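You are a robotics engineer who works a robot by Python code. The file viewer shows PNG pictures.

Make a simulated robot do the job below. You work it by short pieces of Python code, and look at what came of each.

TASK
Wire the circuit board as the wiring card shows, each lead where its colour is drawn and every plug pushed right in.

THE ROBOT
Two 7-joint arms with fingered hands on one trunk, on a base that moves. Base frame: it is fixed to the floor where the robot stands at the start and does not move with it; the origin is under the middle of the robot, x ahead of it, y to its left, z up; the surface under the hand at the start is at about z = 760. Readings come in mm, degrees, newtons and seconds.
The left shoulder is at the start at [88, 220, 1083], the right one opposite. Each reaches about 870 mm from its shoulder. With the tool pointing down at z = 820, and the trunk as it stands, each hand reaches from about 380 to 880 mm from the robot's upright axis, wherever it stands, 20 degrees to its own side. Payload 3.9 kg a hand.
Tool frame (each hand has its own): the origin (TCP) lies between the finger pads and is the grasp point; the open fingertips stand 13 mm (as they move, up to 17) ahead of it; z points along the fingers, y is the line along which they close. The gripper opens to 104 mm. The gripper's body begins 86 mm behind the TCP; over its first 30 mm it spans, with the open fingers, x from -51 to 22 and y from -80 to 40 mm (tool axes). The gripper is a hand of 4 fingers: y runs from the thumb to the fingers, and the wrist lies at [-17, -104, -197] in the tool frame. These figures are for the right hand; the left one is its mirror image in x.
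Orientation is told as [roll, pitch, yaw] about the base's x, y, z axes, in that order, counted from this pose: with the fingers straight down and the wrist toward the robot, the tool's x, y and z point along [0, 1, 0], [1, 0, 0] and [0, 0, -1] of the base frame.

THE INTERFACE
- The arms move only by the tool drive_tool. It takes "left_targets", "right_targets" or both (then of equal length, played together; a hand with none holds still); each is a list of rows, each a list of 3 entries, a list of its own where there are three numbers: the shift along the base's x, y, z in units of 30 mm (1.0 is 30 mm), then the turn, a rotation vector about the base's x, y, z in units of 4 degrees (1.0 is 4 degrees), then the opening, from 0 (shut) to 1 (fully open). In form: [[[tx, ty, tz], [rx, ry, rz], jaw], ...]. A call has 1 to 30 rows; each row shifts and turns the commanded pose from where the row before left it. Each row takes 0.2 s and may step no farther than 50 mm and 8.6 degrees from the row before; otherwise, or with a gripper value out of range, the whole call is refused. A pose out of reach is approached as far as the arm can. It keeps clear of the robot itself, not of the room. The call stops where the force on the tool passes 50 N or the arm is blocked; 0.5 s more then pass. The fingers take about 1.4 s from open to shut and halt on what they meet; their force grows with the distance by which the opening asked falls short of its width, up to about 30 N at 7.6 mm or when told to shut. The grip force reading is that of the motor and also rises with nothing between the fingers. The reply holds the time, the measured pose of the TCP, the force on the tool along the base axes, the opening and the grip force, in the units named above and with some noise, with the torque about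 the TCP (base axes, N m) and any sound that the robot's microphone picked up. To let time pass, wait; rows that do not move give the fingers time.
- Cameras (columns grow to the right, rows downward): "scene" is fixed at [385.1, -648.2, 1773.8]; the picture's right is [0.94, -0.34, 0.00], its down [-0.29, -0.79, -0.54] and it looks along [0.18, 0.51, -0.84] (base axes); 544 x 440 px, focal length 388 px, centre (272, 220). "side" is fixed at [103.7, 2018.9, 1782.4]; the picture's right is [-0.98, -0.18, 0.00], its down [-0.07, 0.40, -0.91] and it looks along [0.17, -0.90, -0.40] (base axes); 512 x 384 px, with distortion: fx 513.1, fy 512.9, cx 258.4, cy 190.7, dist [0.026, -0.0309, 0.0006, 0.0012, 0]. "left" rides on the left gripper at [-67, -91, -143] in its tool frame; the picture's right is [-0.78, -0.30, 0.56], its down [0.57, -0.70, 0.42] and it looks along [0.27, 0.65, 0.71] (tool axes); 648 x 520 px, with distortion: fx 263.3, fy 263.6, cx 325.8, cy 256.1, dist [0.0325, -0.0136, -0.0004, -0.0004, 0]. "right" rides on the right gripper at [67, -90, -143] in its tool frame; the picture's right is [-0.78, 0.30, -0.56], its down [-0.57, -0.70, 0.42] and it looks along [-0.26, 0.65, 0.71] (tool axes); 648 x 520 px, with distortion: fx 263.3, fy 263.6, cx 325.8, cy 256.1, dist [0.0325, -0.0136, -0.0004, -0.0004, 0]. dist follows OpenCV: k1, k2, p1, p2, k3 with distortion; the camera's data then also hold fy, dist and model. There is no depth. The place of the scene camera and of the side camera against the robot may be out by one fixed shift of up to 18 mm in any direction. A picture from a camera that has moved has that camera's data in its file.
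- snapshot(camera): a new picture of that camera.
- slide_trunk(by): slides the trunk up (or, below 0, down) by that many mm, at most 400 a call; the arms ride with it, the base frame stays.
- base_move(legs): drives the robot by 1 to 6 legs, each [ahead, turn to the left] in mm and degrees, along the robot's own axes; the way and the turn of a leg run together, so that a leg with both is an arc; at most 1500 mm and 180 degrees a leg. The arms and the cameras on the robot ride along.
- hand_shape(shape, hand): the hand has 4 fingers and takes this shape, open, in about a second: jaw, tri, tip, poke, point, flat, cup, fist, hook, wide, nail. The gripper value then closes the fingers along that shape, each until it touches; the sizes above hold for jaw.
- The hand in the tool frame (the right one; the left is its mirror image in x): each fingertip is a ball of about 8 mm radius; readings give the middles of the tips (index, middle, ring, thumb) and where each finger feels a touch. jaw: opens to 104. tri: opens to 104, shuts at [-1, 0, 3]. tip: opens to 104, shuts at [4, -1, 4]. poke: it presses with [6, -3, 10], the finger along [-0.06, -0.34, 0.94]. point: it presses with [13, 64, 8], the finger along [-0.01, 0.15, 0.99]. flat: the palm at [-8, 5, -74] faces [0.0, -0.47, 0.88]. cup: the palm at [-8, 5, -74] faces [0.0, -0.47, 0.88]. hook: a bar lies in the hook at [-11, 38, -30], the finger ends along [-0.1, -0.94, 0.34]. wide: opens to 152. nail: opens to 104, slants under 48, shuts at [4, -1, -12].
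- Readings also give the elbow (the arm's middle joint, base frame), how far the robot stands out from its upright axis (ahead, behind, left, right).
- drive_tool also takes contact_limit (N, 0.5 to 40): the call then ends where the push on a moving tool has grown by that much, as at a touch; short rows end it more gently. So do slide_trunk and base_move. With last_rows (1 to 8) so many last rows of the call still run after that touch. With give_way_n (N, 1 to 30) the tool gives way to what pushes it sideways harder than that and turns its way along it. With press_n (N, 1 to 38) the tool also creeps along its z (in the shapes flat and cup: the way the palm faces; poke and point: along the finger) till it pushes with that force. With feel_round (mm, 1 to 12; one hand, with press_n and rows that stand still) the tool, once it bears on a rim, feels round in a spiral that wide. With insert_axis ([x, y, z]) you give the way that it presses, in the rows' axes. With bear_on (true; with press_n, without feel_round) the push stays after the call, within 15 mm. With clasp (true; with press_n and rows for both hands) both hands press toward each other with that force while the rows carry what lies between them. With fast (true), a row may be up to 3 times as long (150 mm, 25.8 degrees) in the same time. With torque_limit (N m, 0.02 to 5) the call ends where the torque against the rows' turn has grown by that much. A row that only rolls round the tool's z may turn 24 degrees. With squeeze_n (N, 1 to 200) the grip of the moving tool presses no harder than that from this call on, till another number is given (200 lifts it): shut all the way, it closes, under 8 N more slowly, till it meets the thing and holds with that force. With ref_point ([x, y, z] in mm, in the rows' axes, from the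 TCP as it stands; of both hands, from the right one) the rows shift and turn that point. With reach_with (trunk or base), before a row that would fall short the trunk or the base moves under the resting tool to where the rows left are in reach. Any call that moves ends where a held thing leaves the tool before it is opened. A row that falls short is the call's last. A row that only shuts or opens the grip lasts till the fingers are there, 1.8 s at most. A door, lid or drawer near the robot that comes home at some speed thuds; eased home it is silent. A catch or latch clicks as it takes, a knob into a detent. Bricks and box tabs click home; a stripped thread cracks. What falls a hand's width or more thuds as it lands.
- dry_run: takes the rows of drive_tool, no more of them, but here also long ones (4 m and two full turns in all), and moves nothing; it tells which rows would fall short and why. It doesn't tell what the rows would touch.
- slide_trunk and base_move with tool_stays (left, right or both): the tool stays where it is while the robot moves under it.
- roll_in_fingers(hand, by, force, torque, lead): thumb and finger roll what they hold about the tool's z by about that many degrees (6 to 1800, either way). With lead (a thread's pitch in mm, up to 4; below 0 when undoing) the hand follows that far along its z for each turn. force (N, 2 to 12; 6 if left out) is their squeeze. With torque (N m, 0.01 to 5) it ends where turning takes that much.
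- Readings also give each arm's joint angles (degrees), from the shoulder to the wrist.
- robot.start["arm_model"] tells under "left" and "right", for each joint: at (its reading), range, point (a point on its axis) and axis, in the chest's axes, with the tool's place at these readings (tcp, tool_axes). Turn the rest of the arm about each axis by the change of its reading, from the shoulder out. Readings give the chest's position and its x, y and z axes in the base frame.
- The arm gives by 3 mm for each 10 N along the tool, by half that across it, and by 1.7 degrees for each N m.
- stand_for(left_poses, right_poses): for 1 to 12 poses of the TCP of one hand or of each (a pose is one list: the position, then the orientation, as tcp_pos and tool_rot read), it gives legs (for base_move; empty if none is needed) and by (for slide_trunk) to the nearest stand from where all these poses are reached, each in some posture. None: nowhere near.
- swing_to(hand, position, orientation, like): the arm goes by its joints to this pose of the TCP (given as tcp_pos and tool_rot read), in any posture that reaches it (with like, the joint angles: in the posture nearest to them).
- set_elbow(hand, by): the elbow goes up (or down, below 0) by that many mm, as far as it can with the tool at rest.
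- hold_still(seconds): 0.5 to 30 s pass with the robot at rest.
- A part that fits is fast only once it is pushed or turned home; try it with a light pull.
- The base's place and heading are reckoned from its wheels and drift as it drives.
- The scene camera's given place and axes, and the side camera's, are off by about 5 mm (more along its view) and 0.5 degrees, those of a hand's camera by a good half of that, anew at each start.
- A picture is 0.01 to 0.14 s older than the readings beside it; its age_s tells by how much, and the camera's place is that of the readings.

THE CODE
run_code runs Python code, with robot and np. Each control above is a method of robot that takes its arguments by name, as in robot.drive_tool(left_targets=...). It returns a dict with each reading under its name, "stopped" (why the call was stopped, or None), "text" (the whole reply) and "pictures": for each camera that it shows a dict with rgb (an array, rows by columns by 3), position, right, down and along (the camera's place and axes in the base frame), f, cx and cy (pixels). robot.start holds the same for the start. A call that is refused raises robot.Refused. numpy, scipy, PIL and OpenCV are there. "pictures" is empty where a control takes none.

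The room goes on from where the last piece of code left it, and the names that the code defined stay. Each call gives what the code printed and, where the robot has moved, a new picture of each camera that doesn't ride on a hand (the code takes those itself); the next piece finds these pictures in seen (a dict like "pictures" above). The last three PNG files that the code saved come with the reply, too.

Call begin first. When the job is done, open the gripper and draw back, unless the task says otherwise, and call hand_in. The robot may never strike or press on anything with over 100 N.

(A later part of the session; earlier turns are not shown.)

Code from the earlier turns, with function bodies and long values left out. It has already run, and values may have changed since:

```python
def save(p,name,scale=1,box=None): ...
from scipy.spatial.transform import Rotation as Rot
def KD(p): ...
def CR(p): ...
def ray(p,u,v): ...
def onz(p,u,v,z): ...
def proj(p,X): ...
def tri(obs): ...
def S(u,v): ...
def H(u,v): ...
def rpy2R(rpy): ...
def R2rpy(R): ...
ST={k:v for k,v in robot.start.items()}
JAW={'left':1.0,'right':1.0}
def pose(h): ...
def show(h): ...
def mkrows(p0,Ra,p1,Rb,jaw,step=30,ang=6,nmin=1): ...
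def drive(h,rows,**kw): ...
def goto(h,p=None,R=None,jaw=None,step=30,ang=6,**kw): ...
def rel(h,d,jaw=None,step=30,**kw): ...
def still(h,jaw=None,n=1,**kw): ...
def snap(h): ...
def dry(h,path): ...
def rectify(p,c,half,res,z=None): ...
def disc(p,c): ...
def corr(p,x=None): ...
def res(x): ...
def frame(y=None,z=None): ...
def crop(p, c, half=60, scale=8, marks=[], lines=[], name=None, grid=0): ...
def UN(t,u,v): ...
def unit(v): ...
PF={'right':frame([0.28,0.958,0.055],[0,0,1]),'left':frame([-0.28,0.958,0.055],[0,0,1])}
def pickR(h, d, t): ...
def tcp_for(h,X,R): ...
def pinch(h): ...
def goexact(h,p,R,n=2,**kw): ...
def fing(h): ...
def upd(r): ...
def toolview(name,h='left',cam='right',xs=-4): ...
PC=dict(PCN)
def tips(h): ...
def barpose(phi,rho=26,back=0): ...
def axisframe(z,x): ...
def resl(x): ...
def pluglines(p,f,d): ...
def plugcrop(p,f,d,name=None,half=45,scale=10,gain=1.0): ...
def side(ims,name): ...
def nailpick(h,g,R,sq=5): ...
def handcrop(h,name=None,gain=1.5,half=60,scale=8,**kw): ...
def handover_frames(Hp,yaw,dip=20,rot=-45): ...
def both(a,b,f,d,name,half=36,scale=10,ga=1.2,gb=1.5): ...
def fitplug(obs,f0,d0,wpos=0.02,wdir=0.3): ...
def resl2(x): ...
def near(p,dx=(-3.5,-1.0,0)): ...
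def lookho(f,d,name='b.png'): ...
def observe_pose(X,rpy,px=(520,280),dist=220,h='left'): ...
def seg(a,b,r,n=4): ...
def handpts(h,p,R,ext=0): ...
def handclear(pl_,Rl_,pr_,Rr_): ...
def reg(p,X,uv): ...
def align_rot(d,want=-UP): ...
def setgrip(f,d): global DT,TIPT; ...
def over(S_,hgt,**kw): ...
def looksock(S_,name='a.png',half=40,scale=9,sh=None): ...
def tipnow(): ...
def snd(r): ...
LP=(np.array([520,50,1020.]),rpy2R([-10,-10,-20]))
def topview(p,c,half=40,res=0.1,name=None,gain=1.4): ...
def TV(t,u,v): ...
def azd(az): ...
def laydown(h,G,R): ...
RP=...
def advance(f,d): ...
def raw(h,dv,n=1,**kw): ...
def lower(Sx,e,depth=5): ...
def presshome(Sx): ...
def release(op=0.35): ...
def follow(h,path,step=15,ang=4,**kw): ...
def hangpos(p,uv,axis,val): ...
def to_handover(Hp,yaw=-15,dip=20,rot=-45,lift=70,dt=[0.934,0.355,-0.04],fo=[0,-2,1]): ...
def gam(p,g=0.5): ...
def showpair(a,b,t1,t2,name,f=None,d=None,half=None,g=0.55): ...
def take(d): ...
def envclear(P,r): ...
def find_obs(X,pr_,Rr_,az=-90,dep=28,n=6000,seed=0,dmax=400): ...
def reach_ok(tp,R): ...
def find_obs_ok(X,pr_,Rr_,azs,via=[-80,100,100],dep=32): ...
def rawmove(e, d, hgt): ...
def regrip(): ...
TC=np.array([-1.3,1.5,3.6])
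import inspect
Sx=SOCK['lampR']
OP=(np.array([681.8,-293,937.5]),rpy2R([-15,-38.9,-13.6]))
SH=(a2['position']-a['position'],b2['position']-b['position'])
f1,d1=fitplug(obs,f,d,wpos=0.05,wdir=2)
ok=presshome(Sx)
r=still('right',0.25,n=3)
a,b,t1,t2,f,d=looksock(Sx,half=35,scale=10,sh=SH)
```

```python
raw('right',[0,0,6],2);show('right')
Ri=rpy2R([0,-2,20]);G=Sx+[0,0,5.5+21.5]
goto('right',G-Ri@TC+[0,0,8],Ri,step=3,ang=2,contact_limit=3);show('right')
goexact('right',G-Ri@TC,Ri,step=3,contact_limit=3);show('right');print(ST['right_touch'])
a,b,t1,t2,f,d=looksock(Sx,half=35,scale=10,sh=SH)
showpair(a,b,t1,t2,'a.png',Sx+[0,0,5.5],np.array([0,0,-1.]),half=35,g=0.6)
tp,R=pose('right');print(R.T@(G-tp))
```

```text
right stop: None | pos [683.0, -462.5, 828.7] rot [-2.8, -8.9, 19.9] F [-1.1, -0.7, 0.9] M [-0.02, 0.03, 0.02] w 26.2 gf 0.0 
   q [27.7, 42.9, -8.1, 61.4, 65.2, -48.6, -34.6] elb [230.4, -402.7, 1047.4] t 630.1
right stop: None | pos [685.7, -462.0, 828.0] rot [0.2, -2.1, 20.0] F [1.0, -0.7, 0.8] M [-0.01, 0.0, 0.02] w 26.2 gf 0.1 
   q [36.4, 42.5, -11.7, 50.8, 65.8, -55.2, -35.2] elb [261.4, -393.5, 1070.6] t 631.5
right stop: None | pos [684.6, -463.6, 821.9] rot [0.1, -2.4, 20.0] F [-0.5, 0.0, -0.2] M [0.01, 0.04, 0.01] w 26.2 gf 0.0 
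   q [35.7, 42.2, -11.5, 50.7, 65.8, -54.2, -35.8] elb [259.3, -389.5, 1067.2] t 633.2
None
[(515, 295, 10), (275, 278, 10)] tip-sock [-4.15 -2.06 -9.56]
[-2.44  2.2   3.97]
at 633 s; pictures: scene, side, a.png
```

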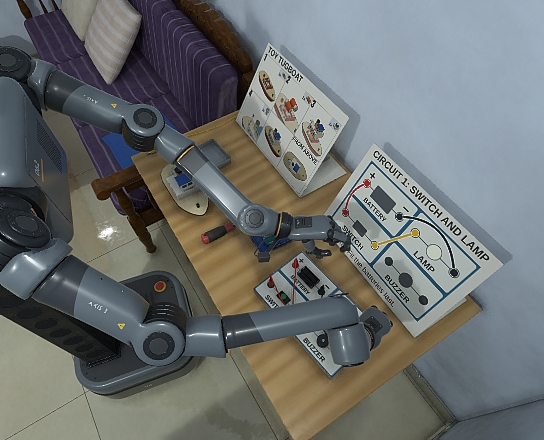

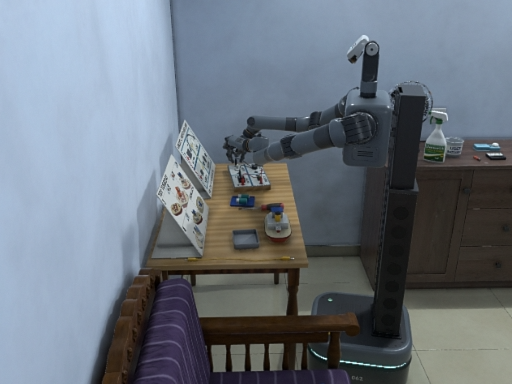

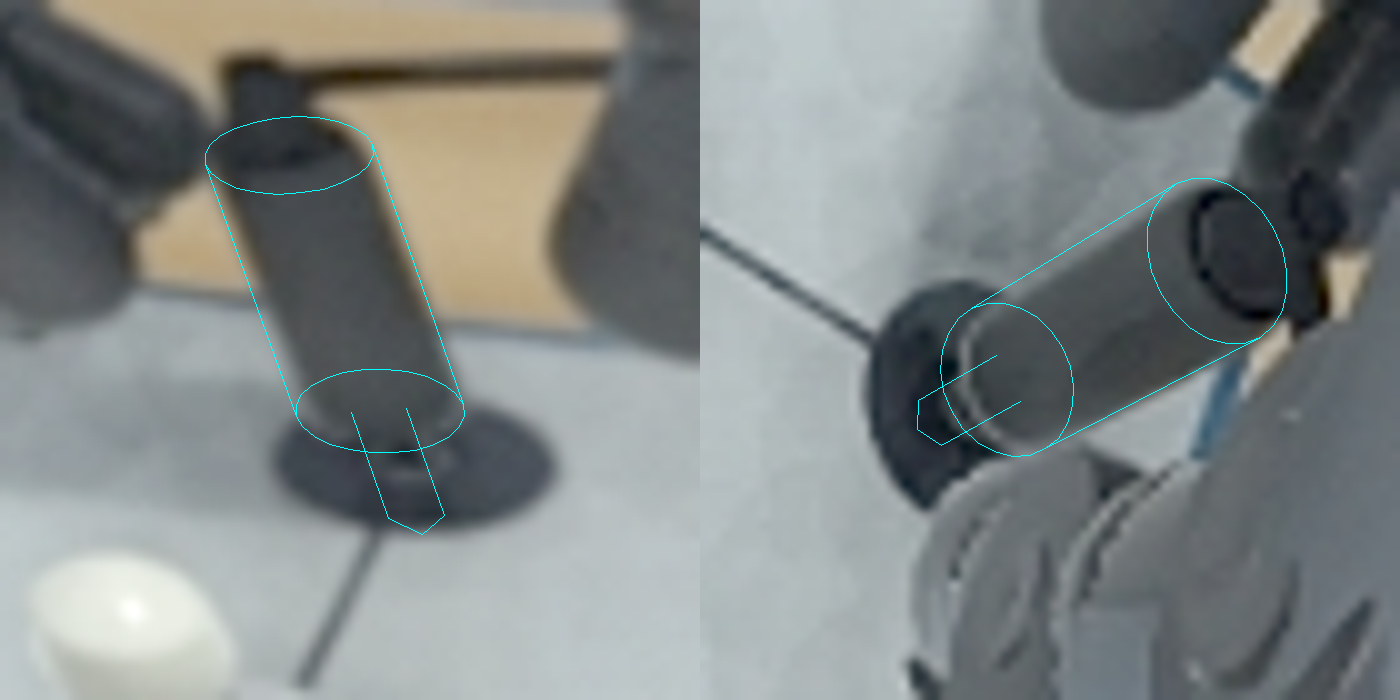

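```python
tp,R=pose('right');raw('right',R@[-1.5,0,0],2);still('right')
ok=regrip();print(ok)
if ok:
    tp,R=pose('right');setgrip(Sx+[0,0,5.5],np.array([0,0,-1.]))
    ok=presshome(Sx);print(ok);show('right');print(ST['right_fingertips'])
a,b,t1,t2,f,d=looksock(Sx,half=35,scale=10,sh=SH)
```

```text
0 [[7.1, 7.9, 2.7], [-11.3, 8.0, 3.8], [-29.6, -6.6, -62.2], [0.7, -11.9, 3.0]] [[3.2, 3.9, 3.8], [-7.3, 2.2, 3.9], None, [-0.5, -5.3, 3.0]] dy -0.1 [0.2, 2.1, -0.3]
True
7 [  0.65   0.28 -12.2 ] [1.0, 2.1, 6.4] [[3.3, 4.5, 5.1], [-6.8, 2.3, 4.0], None, [0.0, -4.4, 1.9]] 17.8 []
13 [  1.17  -0.41 -16.89] [-1.8, 1.5, 13.1] [[3.7, 3.7, 4.2], [-7.0, 4.2, 3.4], None, [0.5, -4.7, 2.0]] 25.5 ['heard: snap']
True
right stop: None | pos [687.7, -465.3, 813.9] rot [-0.3, -2.9, 20.0] F [-1.8, 1.5, 13.1] M [0.01, 0.01, 0.01] w 0.0 gf 25.5 
   q [37.6, 41.1, -11.6, 46.2, 66.8, -52.7, -39.0] elb [270.8, -388.4, 1073.3] t 640.2
[[6.4, 7.6, 3.5], [-10.8, 4.6, 3.0], [-30.0, -4.7, -63.6], [0.5, -10.3, 1.6]]
[(511, 294, 10), (278, 277, 10)] tip-sock [  1.17  -0.41 -16.89]
at 640 s; pictures: scene, side, a.png
```

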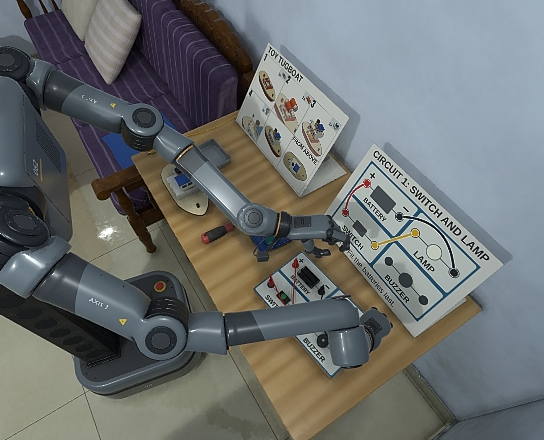

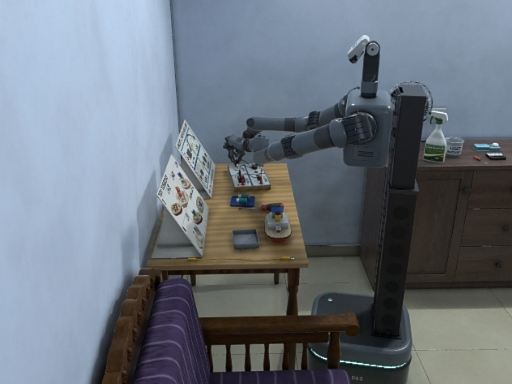

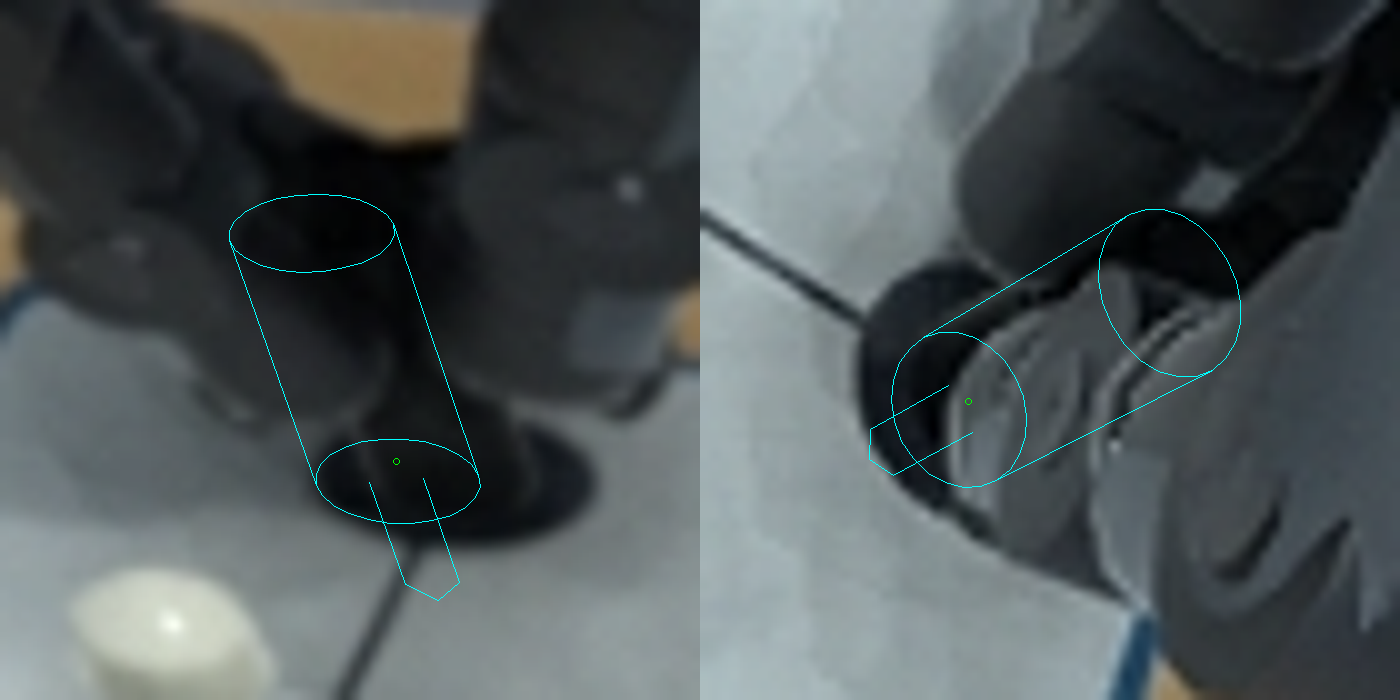

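```python
r=still('right',n=4,press_n=1.5,insert_axis=[0,0,-1],squeeze_n=13)
release(0.25);show('right')
a=corr(snap('left'));b=corr(snap('right'));save(a,'l.png');save(b,'r.png')
i1,t1=crop(gam(a,0.6),proj(a,Sx+[0,0,12])[0],35,10);i2,t2=crop(gam(b,0.6),proj(b,Sx+[0,0,12])[0],35,10);side([i1,i2],'a.png')
```

```text
None [0.6, -1.3, 0.2]
None [0.4, -0.2, -0.1]
right stop: None | pos [687.1, -465.7, 891.9] rot [-0.1, -2.4, 20.0] F [0.4, -0.2, -0.1] M [0.03, 0.02, -0.02] w 26.1 gf 0.2 
   q [35.0, 46.7, -9.4, 60.9, 64.4, -61.4, -28.5] elb [250.8, -412.2, 1084.1] t 647.1
at 647 s; pictures: scene, side, l.png, r.png, a.png
```

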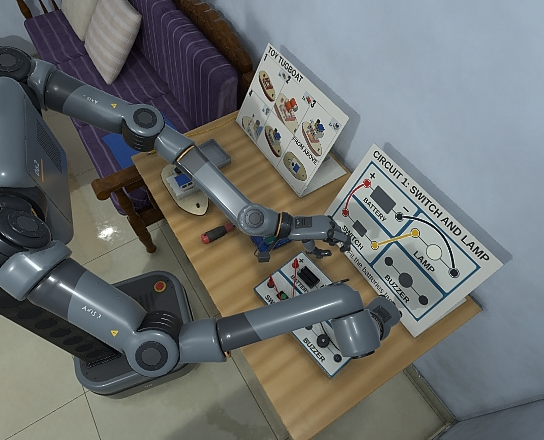

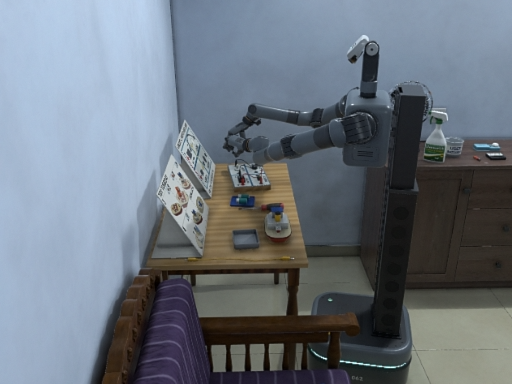

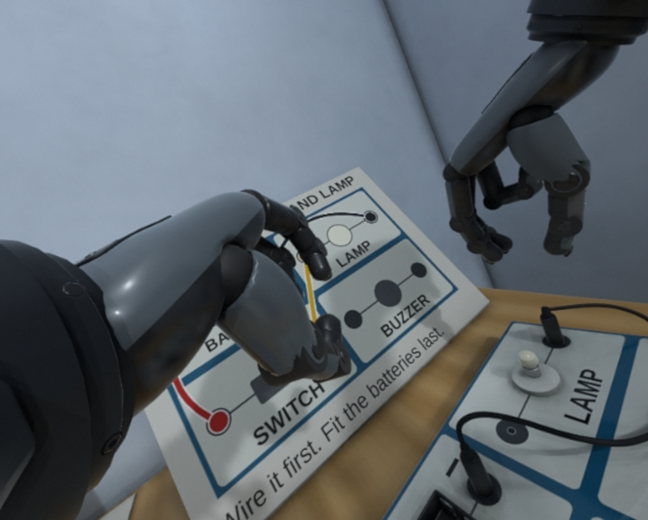

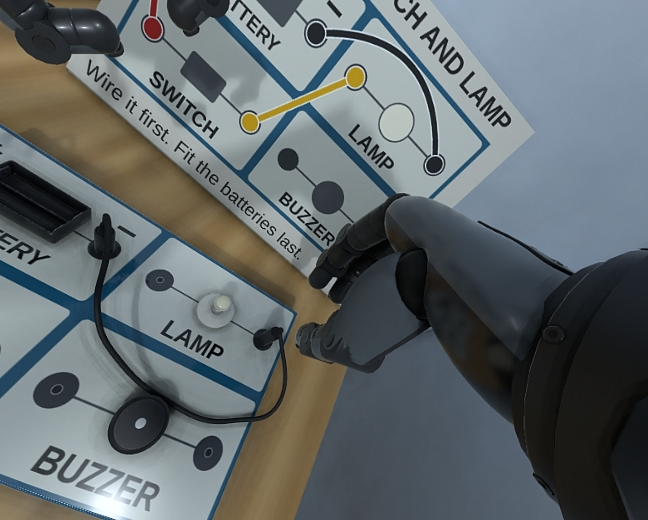

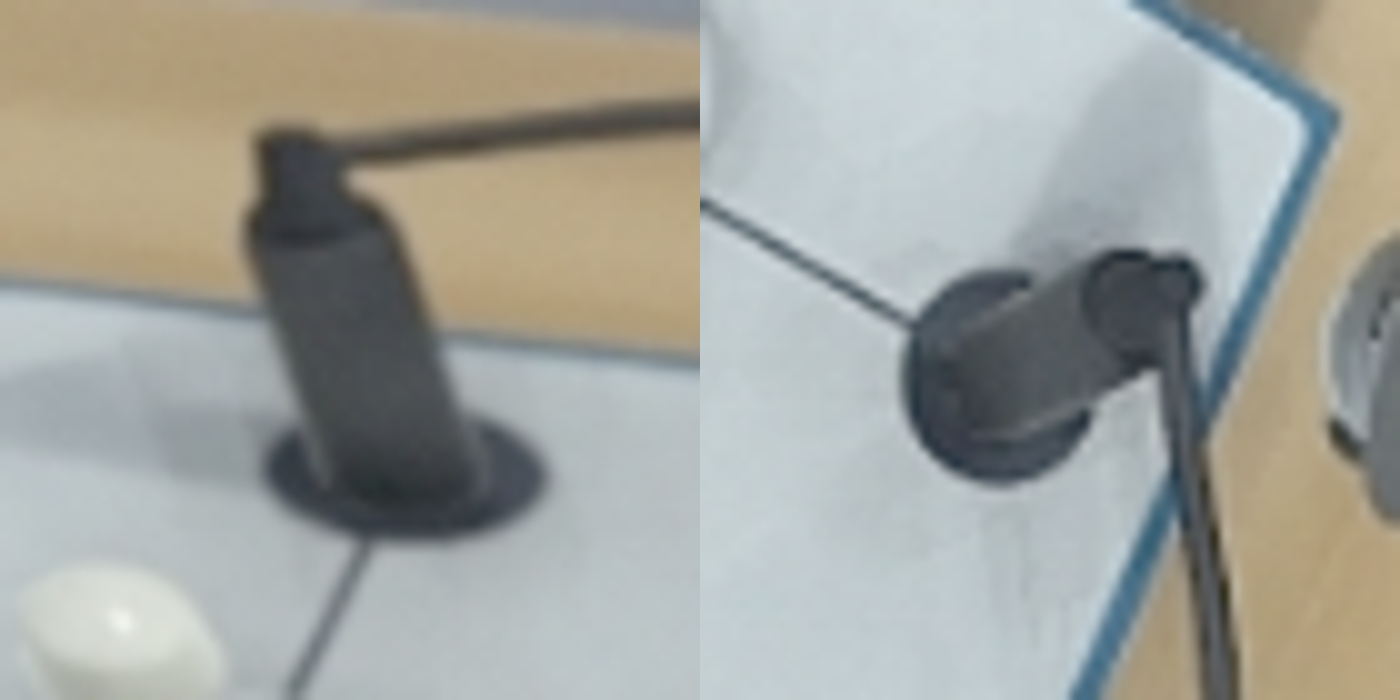

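```python
goto('left',OP[0]+[-80,100,100],OP[1],step=20);show('left')
goto('left',*LP,step=25);show('left')
rel('right',[-20,0,60],step=15);goto('right',*RP,step=25);show('right')
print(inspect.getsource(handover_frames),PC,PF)
sc=corr(snap('scene'));sd=corr(snap('side'))
i1,t1=crop(sd,proj(sd,np.array([480,400,766.]))[0],90,6);i1.save('a.png')
# reach tests for the near yellow plug
for az in (195,):
  for t in (0.01,-0.01):
    R=pickR('left',azd(az),t);print(t,R2rpy(R));print(dry('left',[(tcp_for('left',[300,367,900],R),R),(tcp_for('left',[300,367,766],R),R)])['text'])
for t in (0.01,-0.01):
    R=pickR('left',azd(12),t);print(t,R2rpy(R));print(dry('left',[(tcp_for('left',[660,440,900],R),R),(tcp_for('left',[660,440,766],R),R)])['text'],envclear(*handpts('left',tcp_for('left',[660,440,766],R),R)))
```

```text
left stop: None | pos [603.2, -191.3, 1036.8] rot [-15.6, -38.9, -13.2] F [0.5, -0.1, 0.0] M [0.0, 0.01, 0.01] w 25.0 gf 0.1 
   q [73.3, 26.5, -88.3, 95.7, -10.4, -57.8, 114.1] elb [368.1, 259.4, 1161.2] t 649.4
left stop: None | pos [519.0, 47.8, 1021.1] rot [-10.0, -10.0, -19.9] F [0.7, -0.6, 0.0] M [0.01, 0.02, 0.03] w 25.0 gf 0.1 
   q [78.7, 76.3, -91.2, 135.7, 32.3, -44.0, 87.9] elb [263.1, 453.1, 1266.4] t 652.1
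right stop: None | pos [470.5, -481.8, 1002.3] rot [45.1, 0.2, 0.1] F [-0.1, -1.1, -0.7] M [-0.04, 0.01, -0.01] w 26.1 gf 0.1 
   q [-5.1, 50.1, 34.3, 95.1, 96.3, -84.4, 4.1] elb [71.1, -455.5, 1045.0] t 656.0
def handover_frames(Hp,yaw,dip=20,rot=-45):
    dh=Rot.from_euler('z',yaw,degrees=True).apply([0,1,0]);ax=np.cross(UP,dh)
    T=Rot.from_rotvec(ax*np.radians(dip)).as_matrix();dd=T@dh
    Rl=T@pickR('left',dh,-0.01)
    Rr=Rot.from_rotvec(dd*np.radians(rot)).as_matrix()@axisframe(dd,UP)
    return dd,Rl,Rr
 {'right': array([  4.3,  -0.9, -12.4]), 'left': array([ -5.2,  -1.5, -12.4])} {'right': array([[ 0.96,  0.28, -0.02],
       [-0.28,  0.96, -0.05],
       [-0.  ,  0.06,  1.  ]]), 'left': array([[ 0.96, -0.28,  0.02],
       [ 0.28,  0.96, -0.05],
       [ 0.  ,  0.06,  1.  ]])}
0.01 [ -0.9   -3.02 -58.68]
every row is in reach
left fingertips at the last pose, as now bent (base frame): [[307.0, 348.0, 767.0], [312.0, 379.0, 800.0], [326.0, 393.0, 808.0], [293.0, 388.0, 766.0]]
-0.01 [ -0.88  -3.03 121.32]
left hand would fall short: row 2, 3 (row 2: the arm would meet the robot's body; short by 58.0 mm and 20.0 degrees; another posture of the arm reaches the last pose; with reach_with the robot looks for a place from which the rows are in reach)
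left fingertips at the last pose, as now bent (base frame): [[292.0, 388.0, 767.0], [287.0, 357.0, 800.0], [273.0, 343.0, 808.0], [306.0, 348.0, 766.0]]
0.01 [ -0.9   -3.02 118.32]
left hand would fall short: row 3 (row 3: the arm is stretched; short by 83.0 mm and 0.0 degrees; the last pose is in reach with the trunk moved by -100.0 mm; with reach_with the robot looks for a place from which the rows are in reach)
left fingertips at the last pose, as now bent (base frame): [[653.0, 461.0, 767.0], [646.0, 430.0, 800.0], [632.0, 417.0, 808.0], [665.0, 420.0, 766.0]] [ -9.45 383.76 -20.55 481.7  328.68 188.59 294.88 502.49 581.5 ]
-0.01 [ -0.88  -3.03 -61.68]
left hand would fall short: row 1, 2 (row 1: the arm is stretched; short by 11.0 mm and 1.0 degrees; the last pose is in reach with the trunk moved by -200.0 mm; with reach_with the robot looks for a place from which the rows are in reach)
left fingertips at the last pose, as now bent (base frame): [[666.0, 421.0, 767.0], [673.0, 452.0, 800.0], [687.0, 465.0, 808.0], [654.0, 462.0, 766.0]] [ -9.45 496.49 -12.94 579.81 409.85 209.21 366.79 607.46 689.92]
at 656 s; pictures: scene, side, a.png
```

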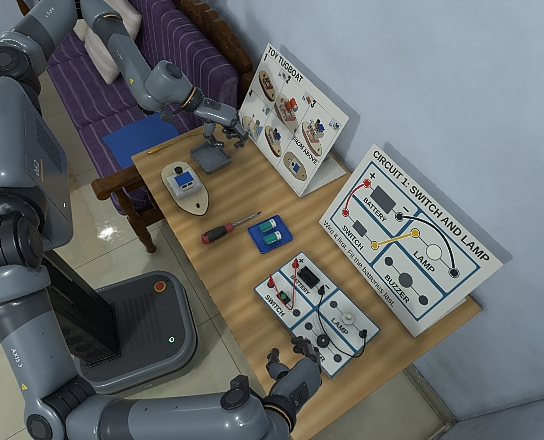

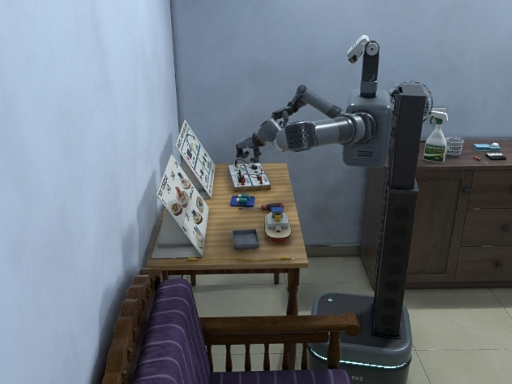

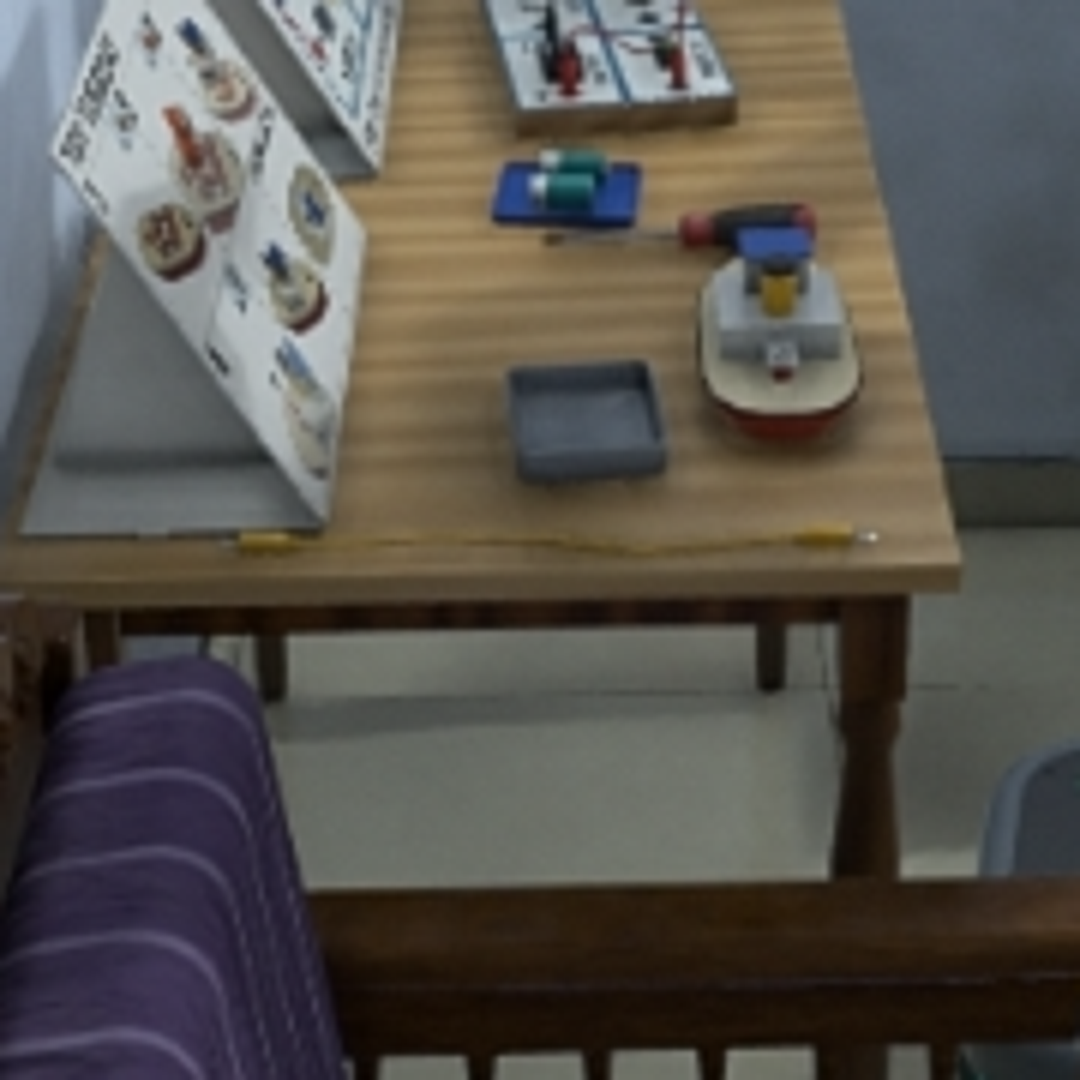

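```python
RA=pickR('left',azd(195),0.01);RA2=pickR('left',azd(255),0.01)
def rollplug(R,az,ang): return Rot.from_rotvec(azd(az)*np.radians(ang)).as_matrix()@R
for ang in (0,20,-20):
    pth=[([300,367,900],RA),([360,372,1050],rollplug(RA,195,ang)),([430,378,1190],rollplug(RA,195,ang)),([490,250,1200],rollplug(pickR('left',azd(225),0.01),225,ang)),([510,80,1190],rollplug(RA2,255,ang)),([500,40,1050],RA2),([450,-150,880],RA2),([440,-190,766],RA2)]
    print(ang,rollplug(RA,195,ang)[:,2],dry('left',[(tcp_for('left',p,R),R) for p,R in pth])['text'].split('\n')[0])
print(np.round(envclear(*handpts('left',tcp_for('left',[300,367,766],RA),RA))))
RB=pickR('left',azd(75),-0.01)
for p in ([520,130,766],[540,130,766],[560,130,766]):print(p,np.round(envclear(*handpts('left',tcp_for('left',p,RB),RB))))
print(ST['left_shape'],JAW)
```

```text
0 [ 0.01 -0.05 -1.  ] every row is in reach
20 [ 0.1  -0.38 -0.92] every row is in reach
-20 [-0.08  0.28 -0.96] every row is in reach
[ -9. 587. 262. 530. 404.  18. 295. 563. 683.]
[520, 130, 766] [ -9. 274. 114. 248. 131. -35.  81. 269. 389.]
[540, 130, 766] [ -9. 263.  95. 245. 131. -18.  81. 264. 380.]
[560, 130, 766] [ -9. 253.  77. 243. 131.  -4.  81. 261. 372.]
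nail {'left': 0.25, 'right': 0.25}
at 656 s; pictures: scene, side
```

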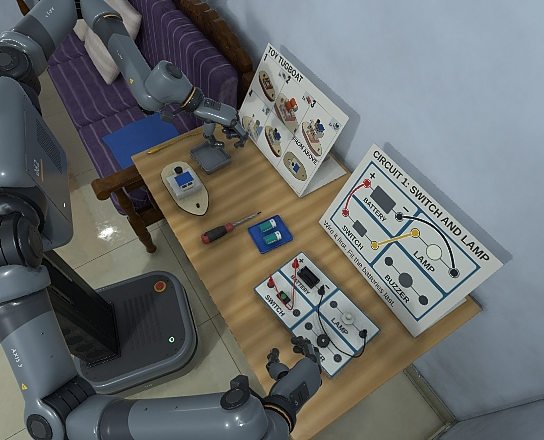

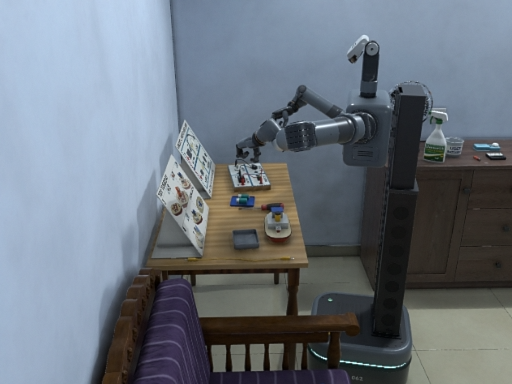

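```python
r=follow('left',[([480,250,1020],rpy2R([-5,-5,-45])),(tcp_for('left',[320,372,960],RA),RA)],step=25,ang=5);show('left')
save(corr(snap('left')),'l0.png')
r=goto('left',tcp_for('left',np.array([293,365,766])+azd(195)*15+[0,0,35],RA),RA,step=15,contact_limit=4);show('left');still('left')
a=corr(snap('left'));save(a,'l.png')
im,tv=topview(a,np.array([305,368.]),half=45,name='a.png');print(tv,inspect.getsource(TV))
```

```text
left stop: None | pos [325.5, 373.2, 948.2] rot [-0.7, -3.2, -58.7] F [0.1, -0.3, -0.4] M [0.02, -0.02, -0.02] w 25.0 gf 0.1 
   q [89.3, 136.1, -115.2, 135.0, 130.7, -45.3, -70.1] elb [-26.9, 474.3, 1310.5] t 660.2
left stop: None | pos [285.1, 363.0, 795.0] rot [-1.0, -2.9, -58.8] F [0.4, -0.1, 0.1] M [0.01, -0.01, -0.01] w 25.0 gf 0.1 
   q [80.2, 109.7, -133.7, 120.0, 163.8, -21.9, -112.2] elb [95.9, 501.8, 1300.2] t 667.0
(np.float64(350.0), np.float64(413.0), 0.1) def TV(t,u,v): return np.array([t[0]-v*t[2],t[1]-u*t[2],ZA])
at 667 s; pictures: scene, side, l0.png, l.png, a.png
```

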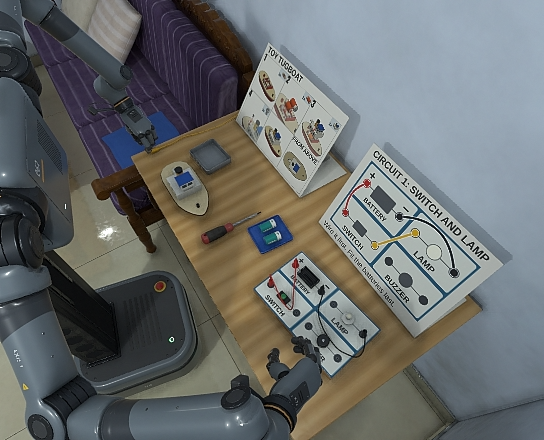

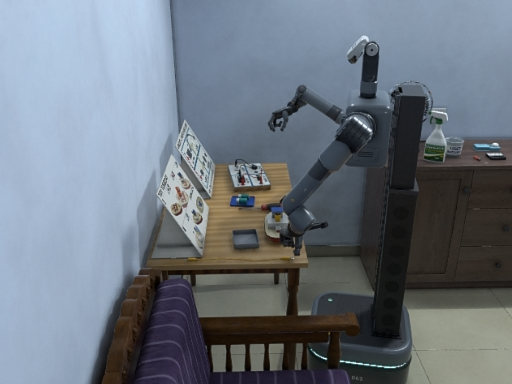

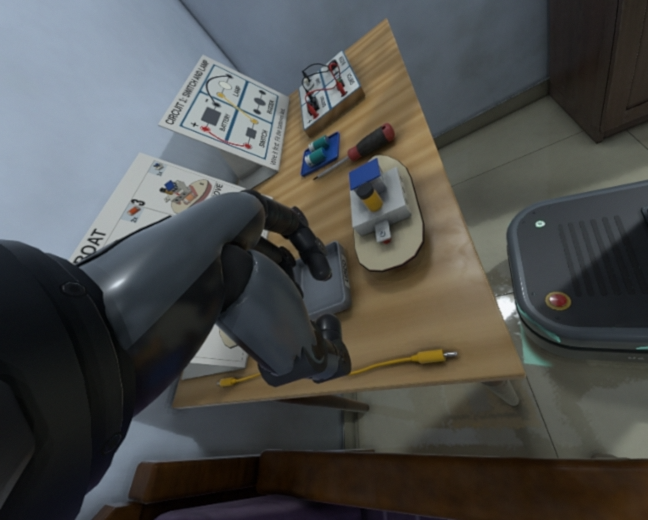

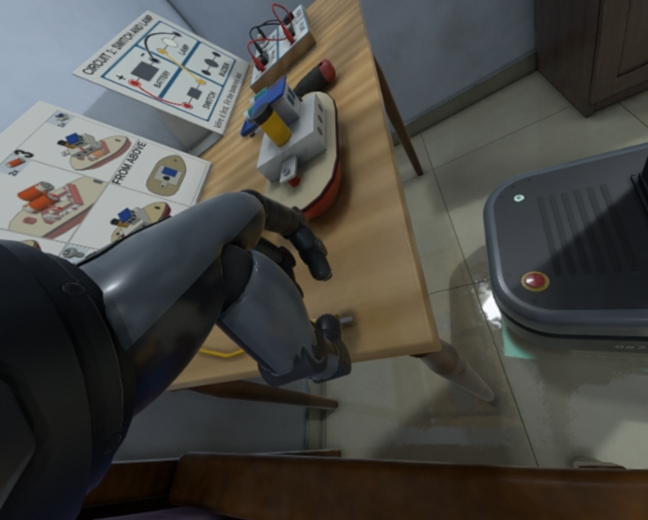

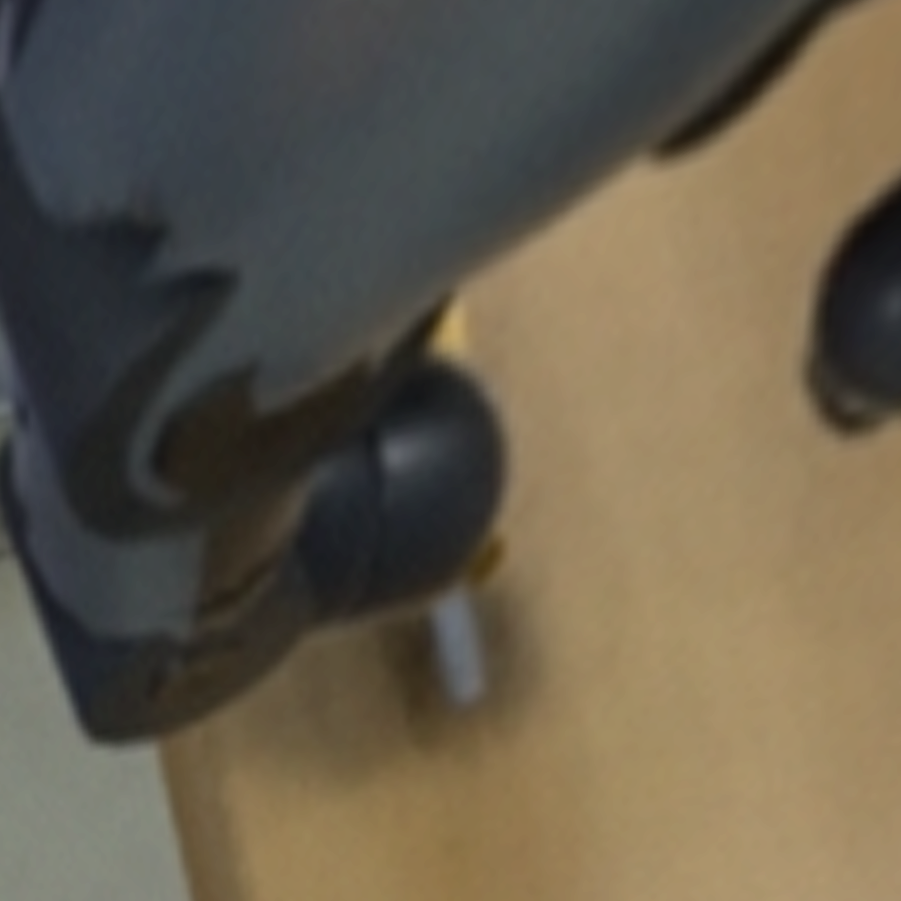

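```python
rel('left',-azd(195)*45,step=12);still('left');show('left')
a=corr(snap('left'));save(a,'l.png')
im,tv=topview(a,np.array([305,368.]),half=45,name='a.png');print(tv)
print([ (j.get('range')) for j in robot.start['arm_model']['left']['joints']] if 'joints' in robot.start['arm_model']['left'] else robot.start['arm_model']['left'])
```

```text
left stop: None | pos [328.8, 373.0, 795.8] rot [-1.0, -3.0, -58.7] F [-0.7, -0.3, -0.2] M [-0.02, -0.05, 0.03] w 25.0 gf 0.0 
   q [74.6, 104.5, -124.2, 114.2, 165.0, -24.2, -108.3] elb [124.3, 500.3, 1293.2] t 668.9
(np.float64(350.0), np.float64(413.0), 0.1)
{'at': [62.73, 35.17, -28.97, 114.98, 44.13, -115.17, 58.04], 'range': [[-66.0, 170.0], [-23.0, 147.0], [-147.0, 147.0], [2.0, 144.0], [-164.0, 164.0], [-115.0, 115.0], [-172.0, 172.0]], 'point': [[69.8, 153.6, 0.1], [88.1, 219.9, 10.7], [161.4, 256.6, -17.5], [348.5, 323.0, -67.2], [391.8, 242.6, -0.6], [462.9, 97.2, 176.4], [496.0, 97.2, 132.5]], 'axis': [[0.0, -0.9554, -0.2954], [0.458, -0.2626, 0.8493], [-0.8455, -0.4237, 0.325], [0.0183, -0.6313, -0.7753], [-0.1267, 0.7677, -0.6281], [-0.6775, -0.5295, -0.5106], [-0.6019, 0.0001, 0.7986]], 'slides': [False, False, False, False, False, False, False], 'tcp': [567.4, 80.4, -20.1], 'tool_axes': [[-0.0001, 1.0, -0.0002], [1.0, 0.0001, 0.0001], [0.0001, -0.0002, -1.0]]}
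at 669 s; pictures: scene, side, l.png, a.png
```

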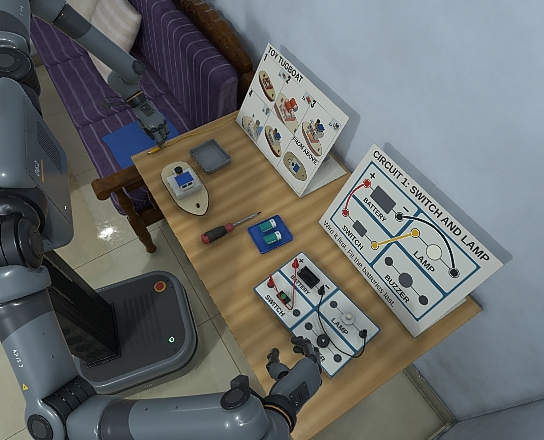

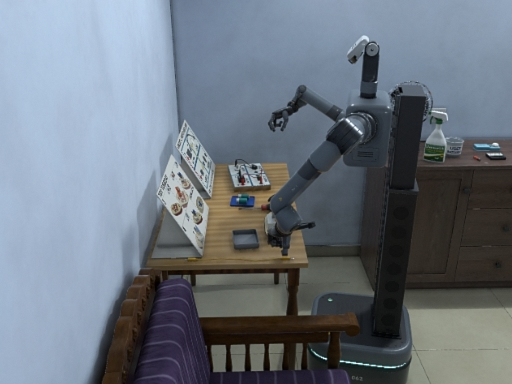

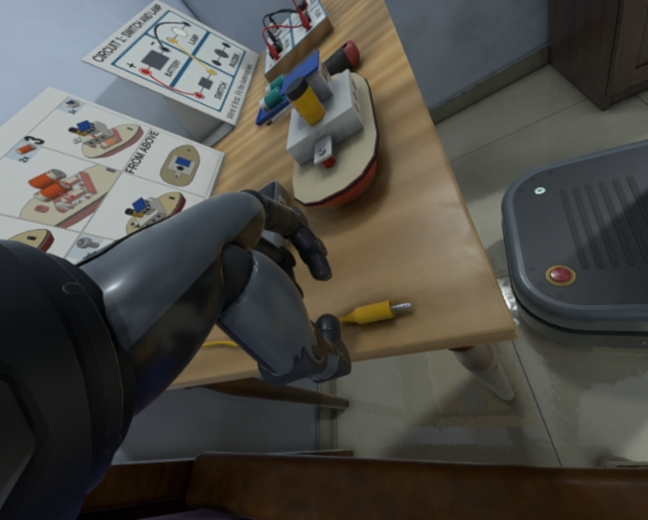

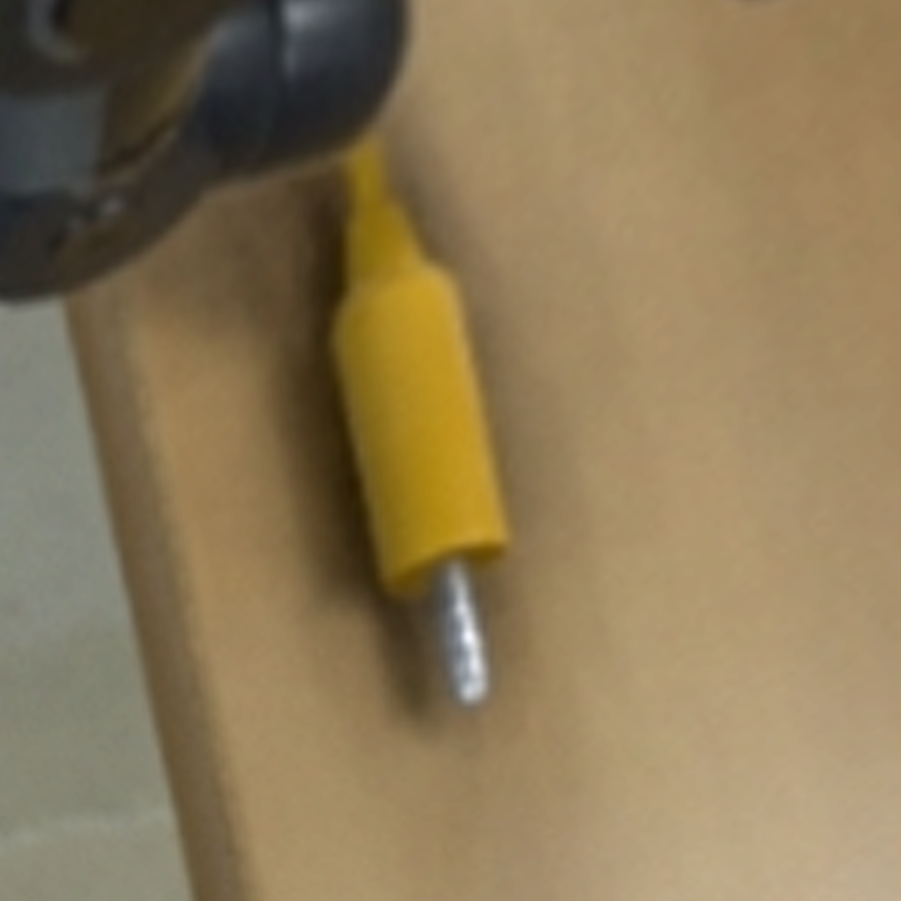

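```python
f=TV(tv,447,567);bk=TV(tv,393,293);d=unit(f-bk);az=np.degrees(np.arctan2(d[1],d[0]))%360;print(f,bk,az)
RA=pickR('left',d,0.01);g=f-15*d
pth=[(g,RA),(g+[0,0,100],RA),([360,372,1050],RA),([430,378,1190],RA),([500,270,1200],pickR('left',azd(225),0.01)),([560,100,1190],RA2),([540,40,1050],RA2),([470,-130,880],RA2),([450,-190,766],RA2)]
tx=dry('left',[(tcp_for('left',p,R),R) for p,R in pth])['text'].split('\n')[0];print(tx)
if tx.startswith('every'):
    goexact('left',tcp_for('left',g+[0,0,20],RA),RA,step=10,jaw=0.23);show('left')
    save(corr(snap('left')),'l0.png')
    nailpick('left',g,RA)
    a=corr(snap('left'));save(a,'l.png')
```

```text
[293.3 368.3 766. ] [320.7 373.7 766. ] 191.14898969644176
every row is in reach
left stop: None | pos [314.1, 372.6, 774.1] rot [-1.0, -2.7, -62.6] F [0.1, 0.3, -0.1] M [0.01, -0.02, 0.01] w 24.2 gf 0.0 
   q [54.3, 102.6, -105.4, 112.7, 164.1, -25.5, -111.8] elb [122.0, 503.3, 1280.6] t 670.4
left stop: None | pos [312.5, 371.5, 756.6] rot [-0.8, -3.1, -62.5] F [-0.5, 1.0, 2.3] M [0.07, 0.0, 0.05] w 23.9 gf 0.0 
   q [42.4, 100.1, -94.5, 110.4, 164.7, -24.8, -113.5] elb [125.3, 509.8, 1260.0] t 673.6
  tips [-8.6, 19.4, -10.9] [-0.3, -21.5, -13.1] touch [None, None, None, [-2.5, -22.0, -5.2]] world [None, None, None, [300.1, 390.1, 760.6]]
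left stop: None | pos [313.3, 371.2, 756.9] rot [-0.8, -3.1, -62.5] F [0.3, 0.6, 2.9] M [0.01, -0.01, 0.05] w 6.4 gf 4.3 
   q [42.0, 99.9, -94.1, 110.3, 164.8, -24.8, -113.6] elb [125.3, 509.8, 1260.0] t 675.8
  tips [-7.5, 6.0, -12.0] [-1.8, -14.7, -14.7] touch [[-6.1, 2.3, -12.2], None, None, [-3.2, -9.6, -10.0]] world [[308.8, 367.0, 769.3], None, None, [305.9, 378.8, 766.4]]
left stop: None | pos [311.6, 371.3, 770.9] rot [-0.9, -3.2, -62.5] F [-0.1, -0.1, 0.3] M [-0.01, 0.0, -0.02] w 5.9 gf 4.9 
   q [43.0, 102.7, -94.0, 113.0, 163.1, -25.2, -111.3] elb [117.0, 506.4, 1271.1] t 676.6
  tips [-8.1, 7.7, -11.3] [0.5, -15.3, -12.6] touch [[-6.1, 1.3, -12.6], None, None, [-3.2, -8.3, -12.2]] world [[306.6, 368.1, 783.6], None, None, [304.8, 377.9, 782.7]]
at 677 s; pictures: scene, side, l0.png, l.png
```

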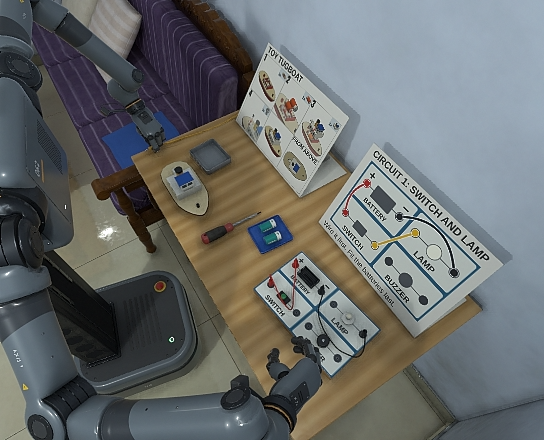

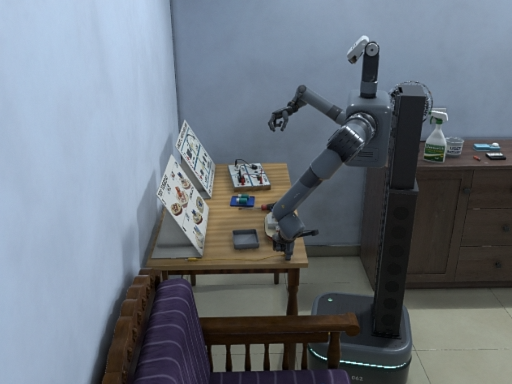

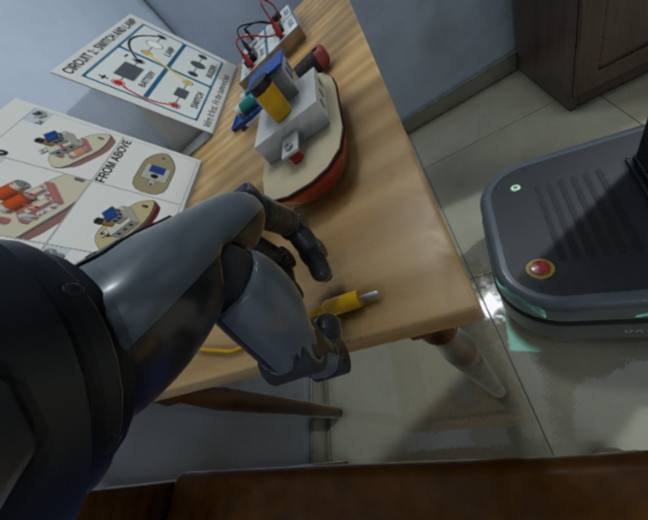

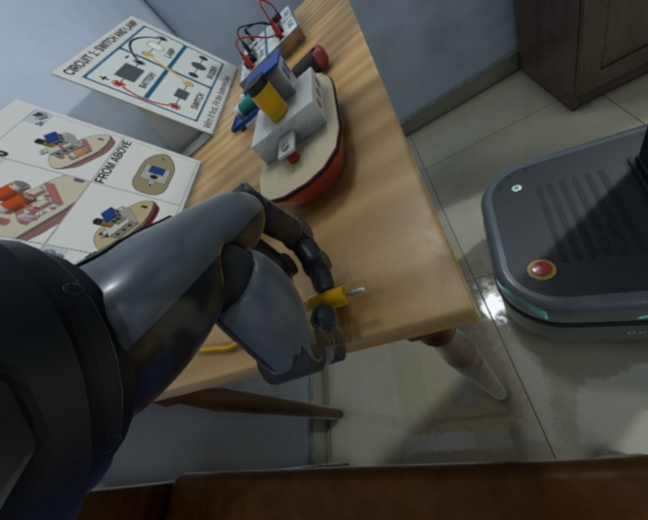

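```python
def sidecrop(c,half=90,sc=6,name='a.png'):
    sd=corr(snap('side'));i1,t1=crop(sd,proj(sd,np.array(c,float))[0],half,sc);i1.save(name);return sd,t1
r=follow('left',[(tcp_for('left',p,RA),RA) for p in ([312,370,860],[345,372,980])],step=14);show('left');fing('left')
sd,t1=sidecrop([480,400,880]);save(corr(snap('left')),'l.png')
```

```text
left stop: None | pos [353.6, 372.2, 967.0] rot [-0.9, -3.2, -62.5] F [0.1, 0.3, 0.1] M [0.04, -0.01, 0.04] w 5.9 gf 5.3 
   q [53.2, 127.9, -76.8, 129.3, 151.5, -43.1, -80.3] elb [29.3, 473.9, 1358.7] t 679.9
  tips [-8.1, 7.7, -11.3] [0.5, -15.3, -12.6] touch [[-6.0, 1.8, -11.3], None, None, [-2.7, -7.3, -11.6]] world [[349.0, 368.5, 978.5], None, None, [347.7, 378.1, 978.2]]
at 680 s; pictures: scene, side, a.png, l.png
```

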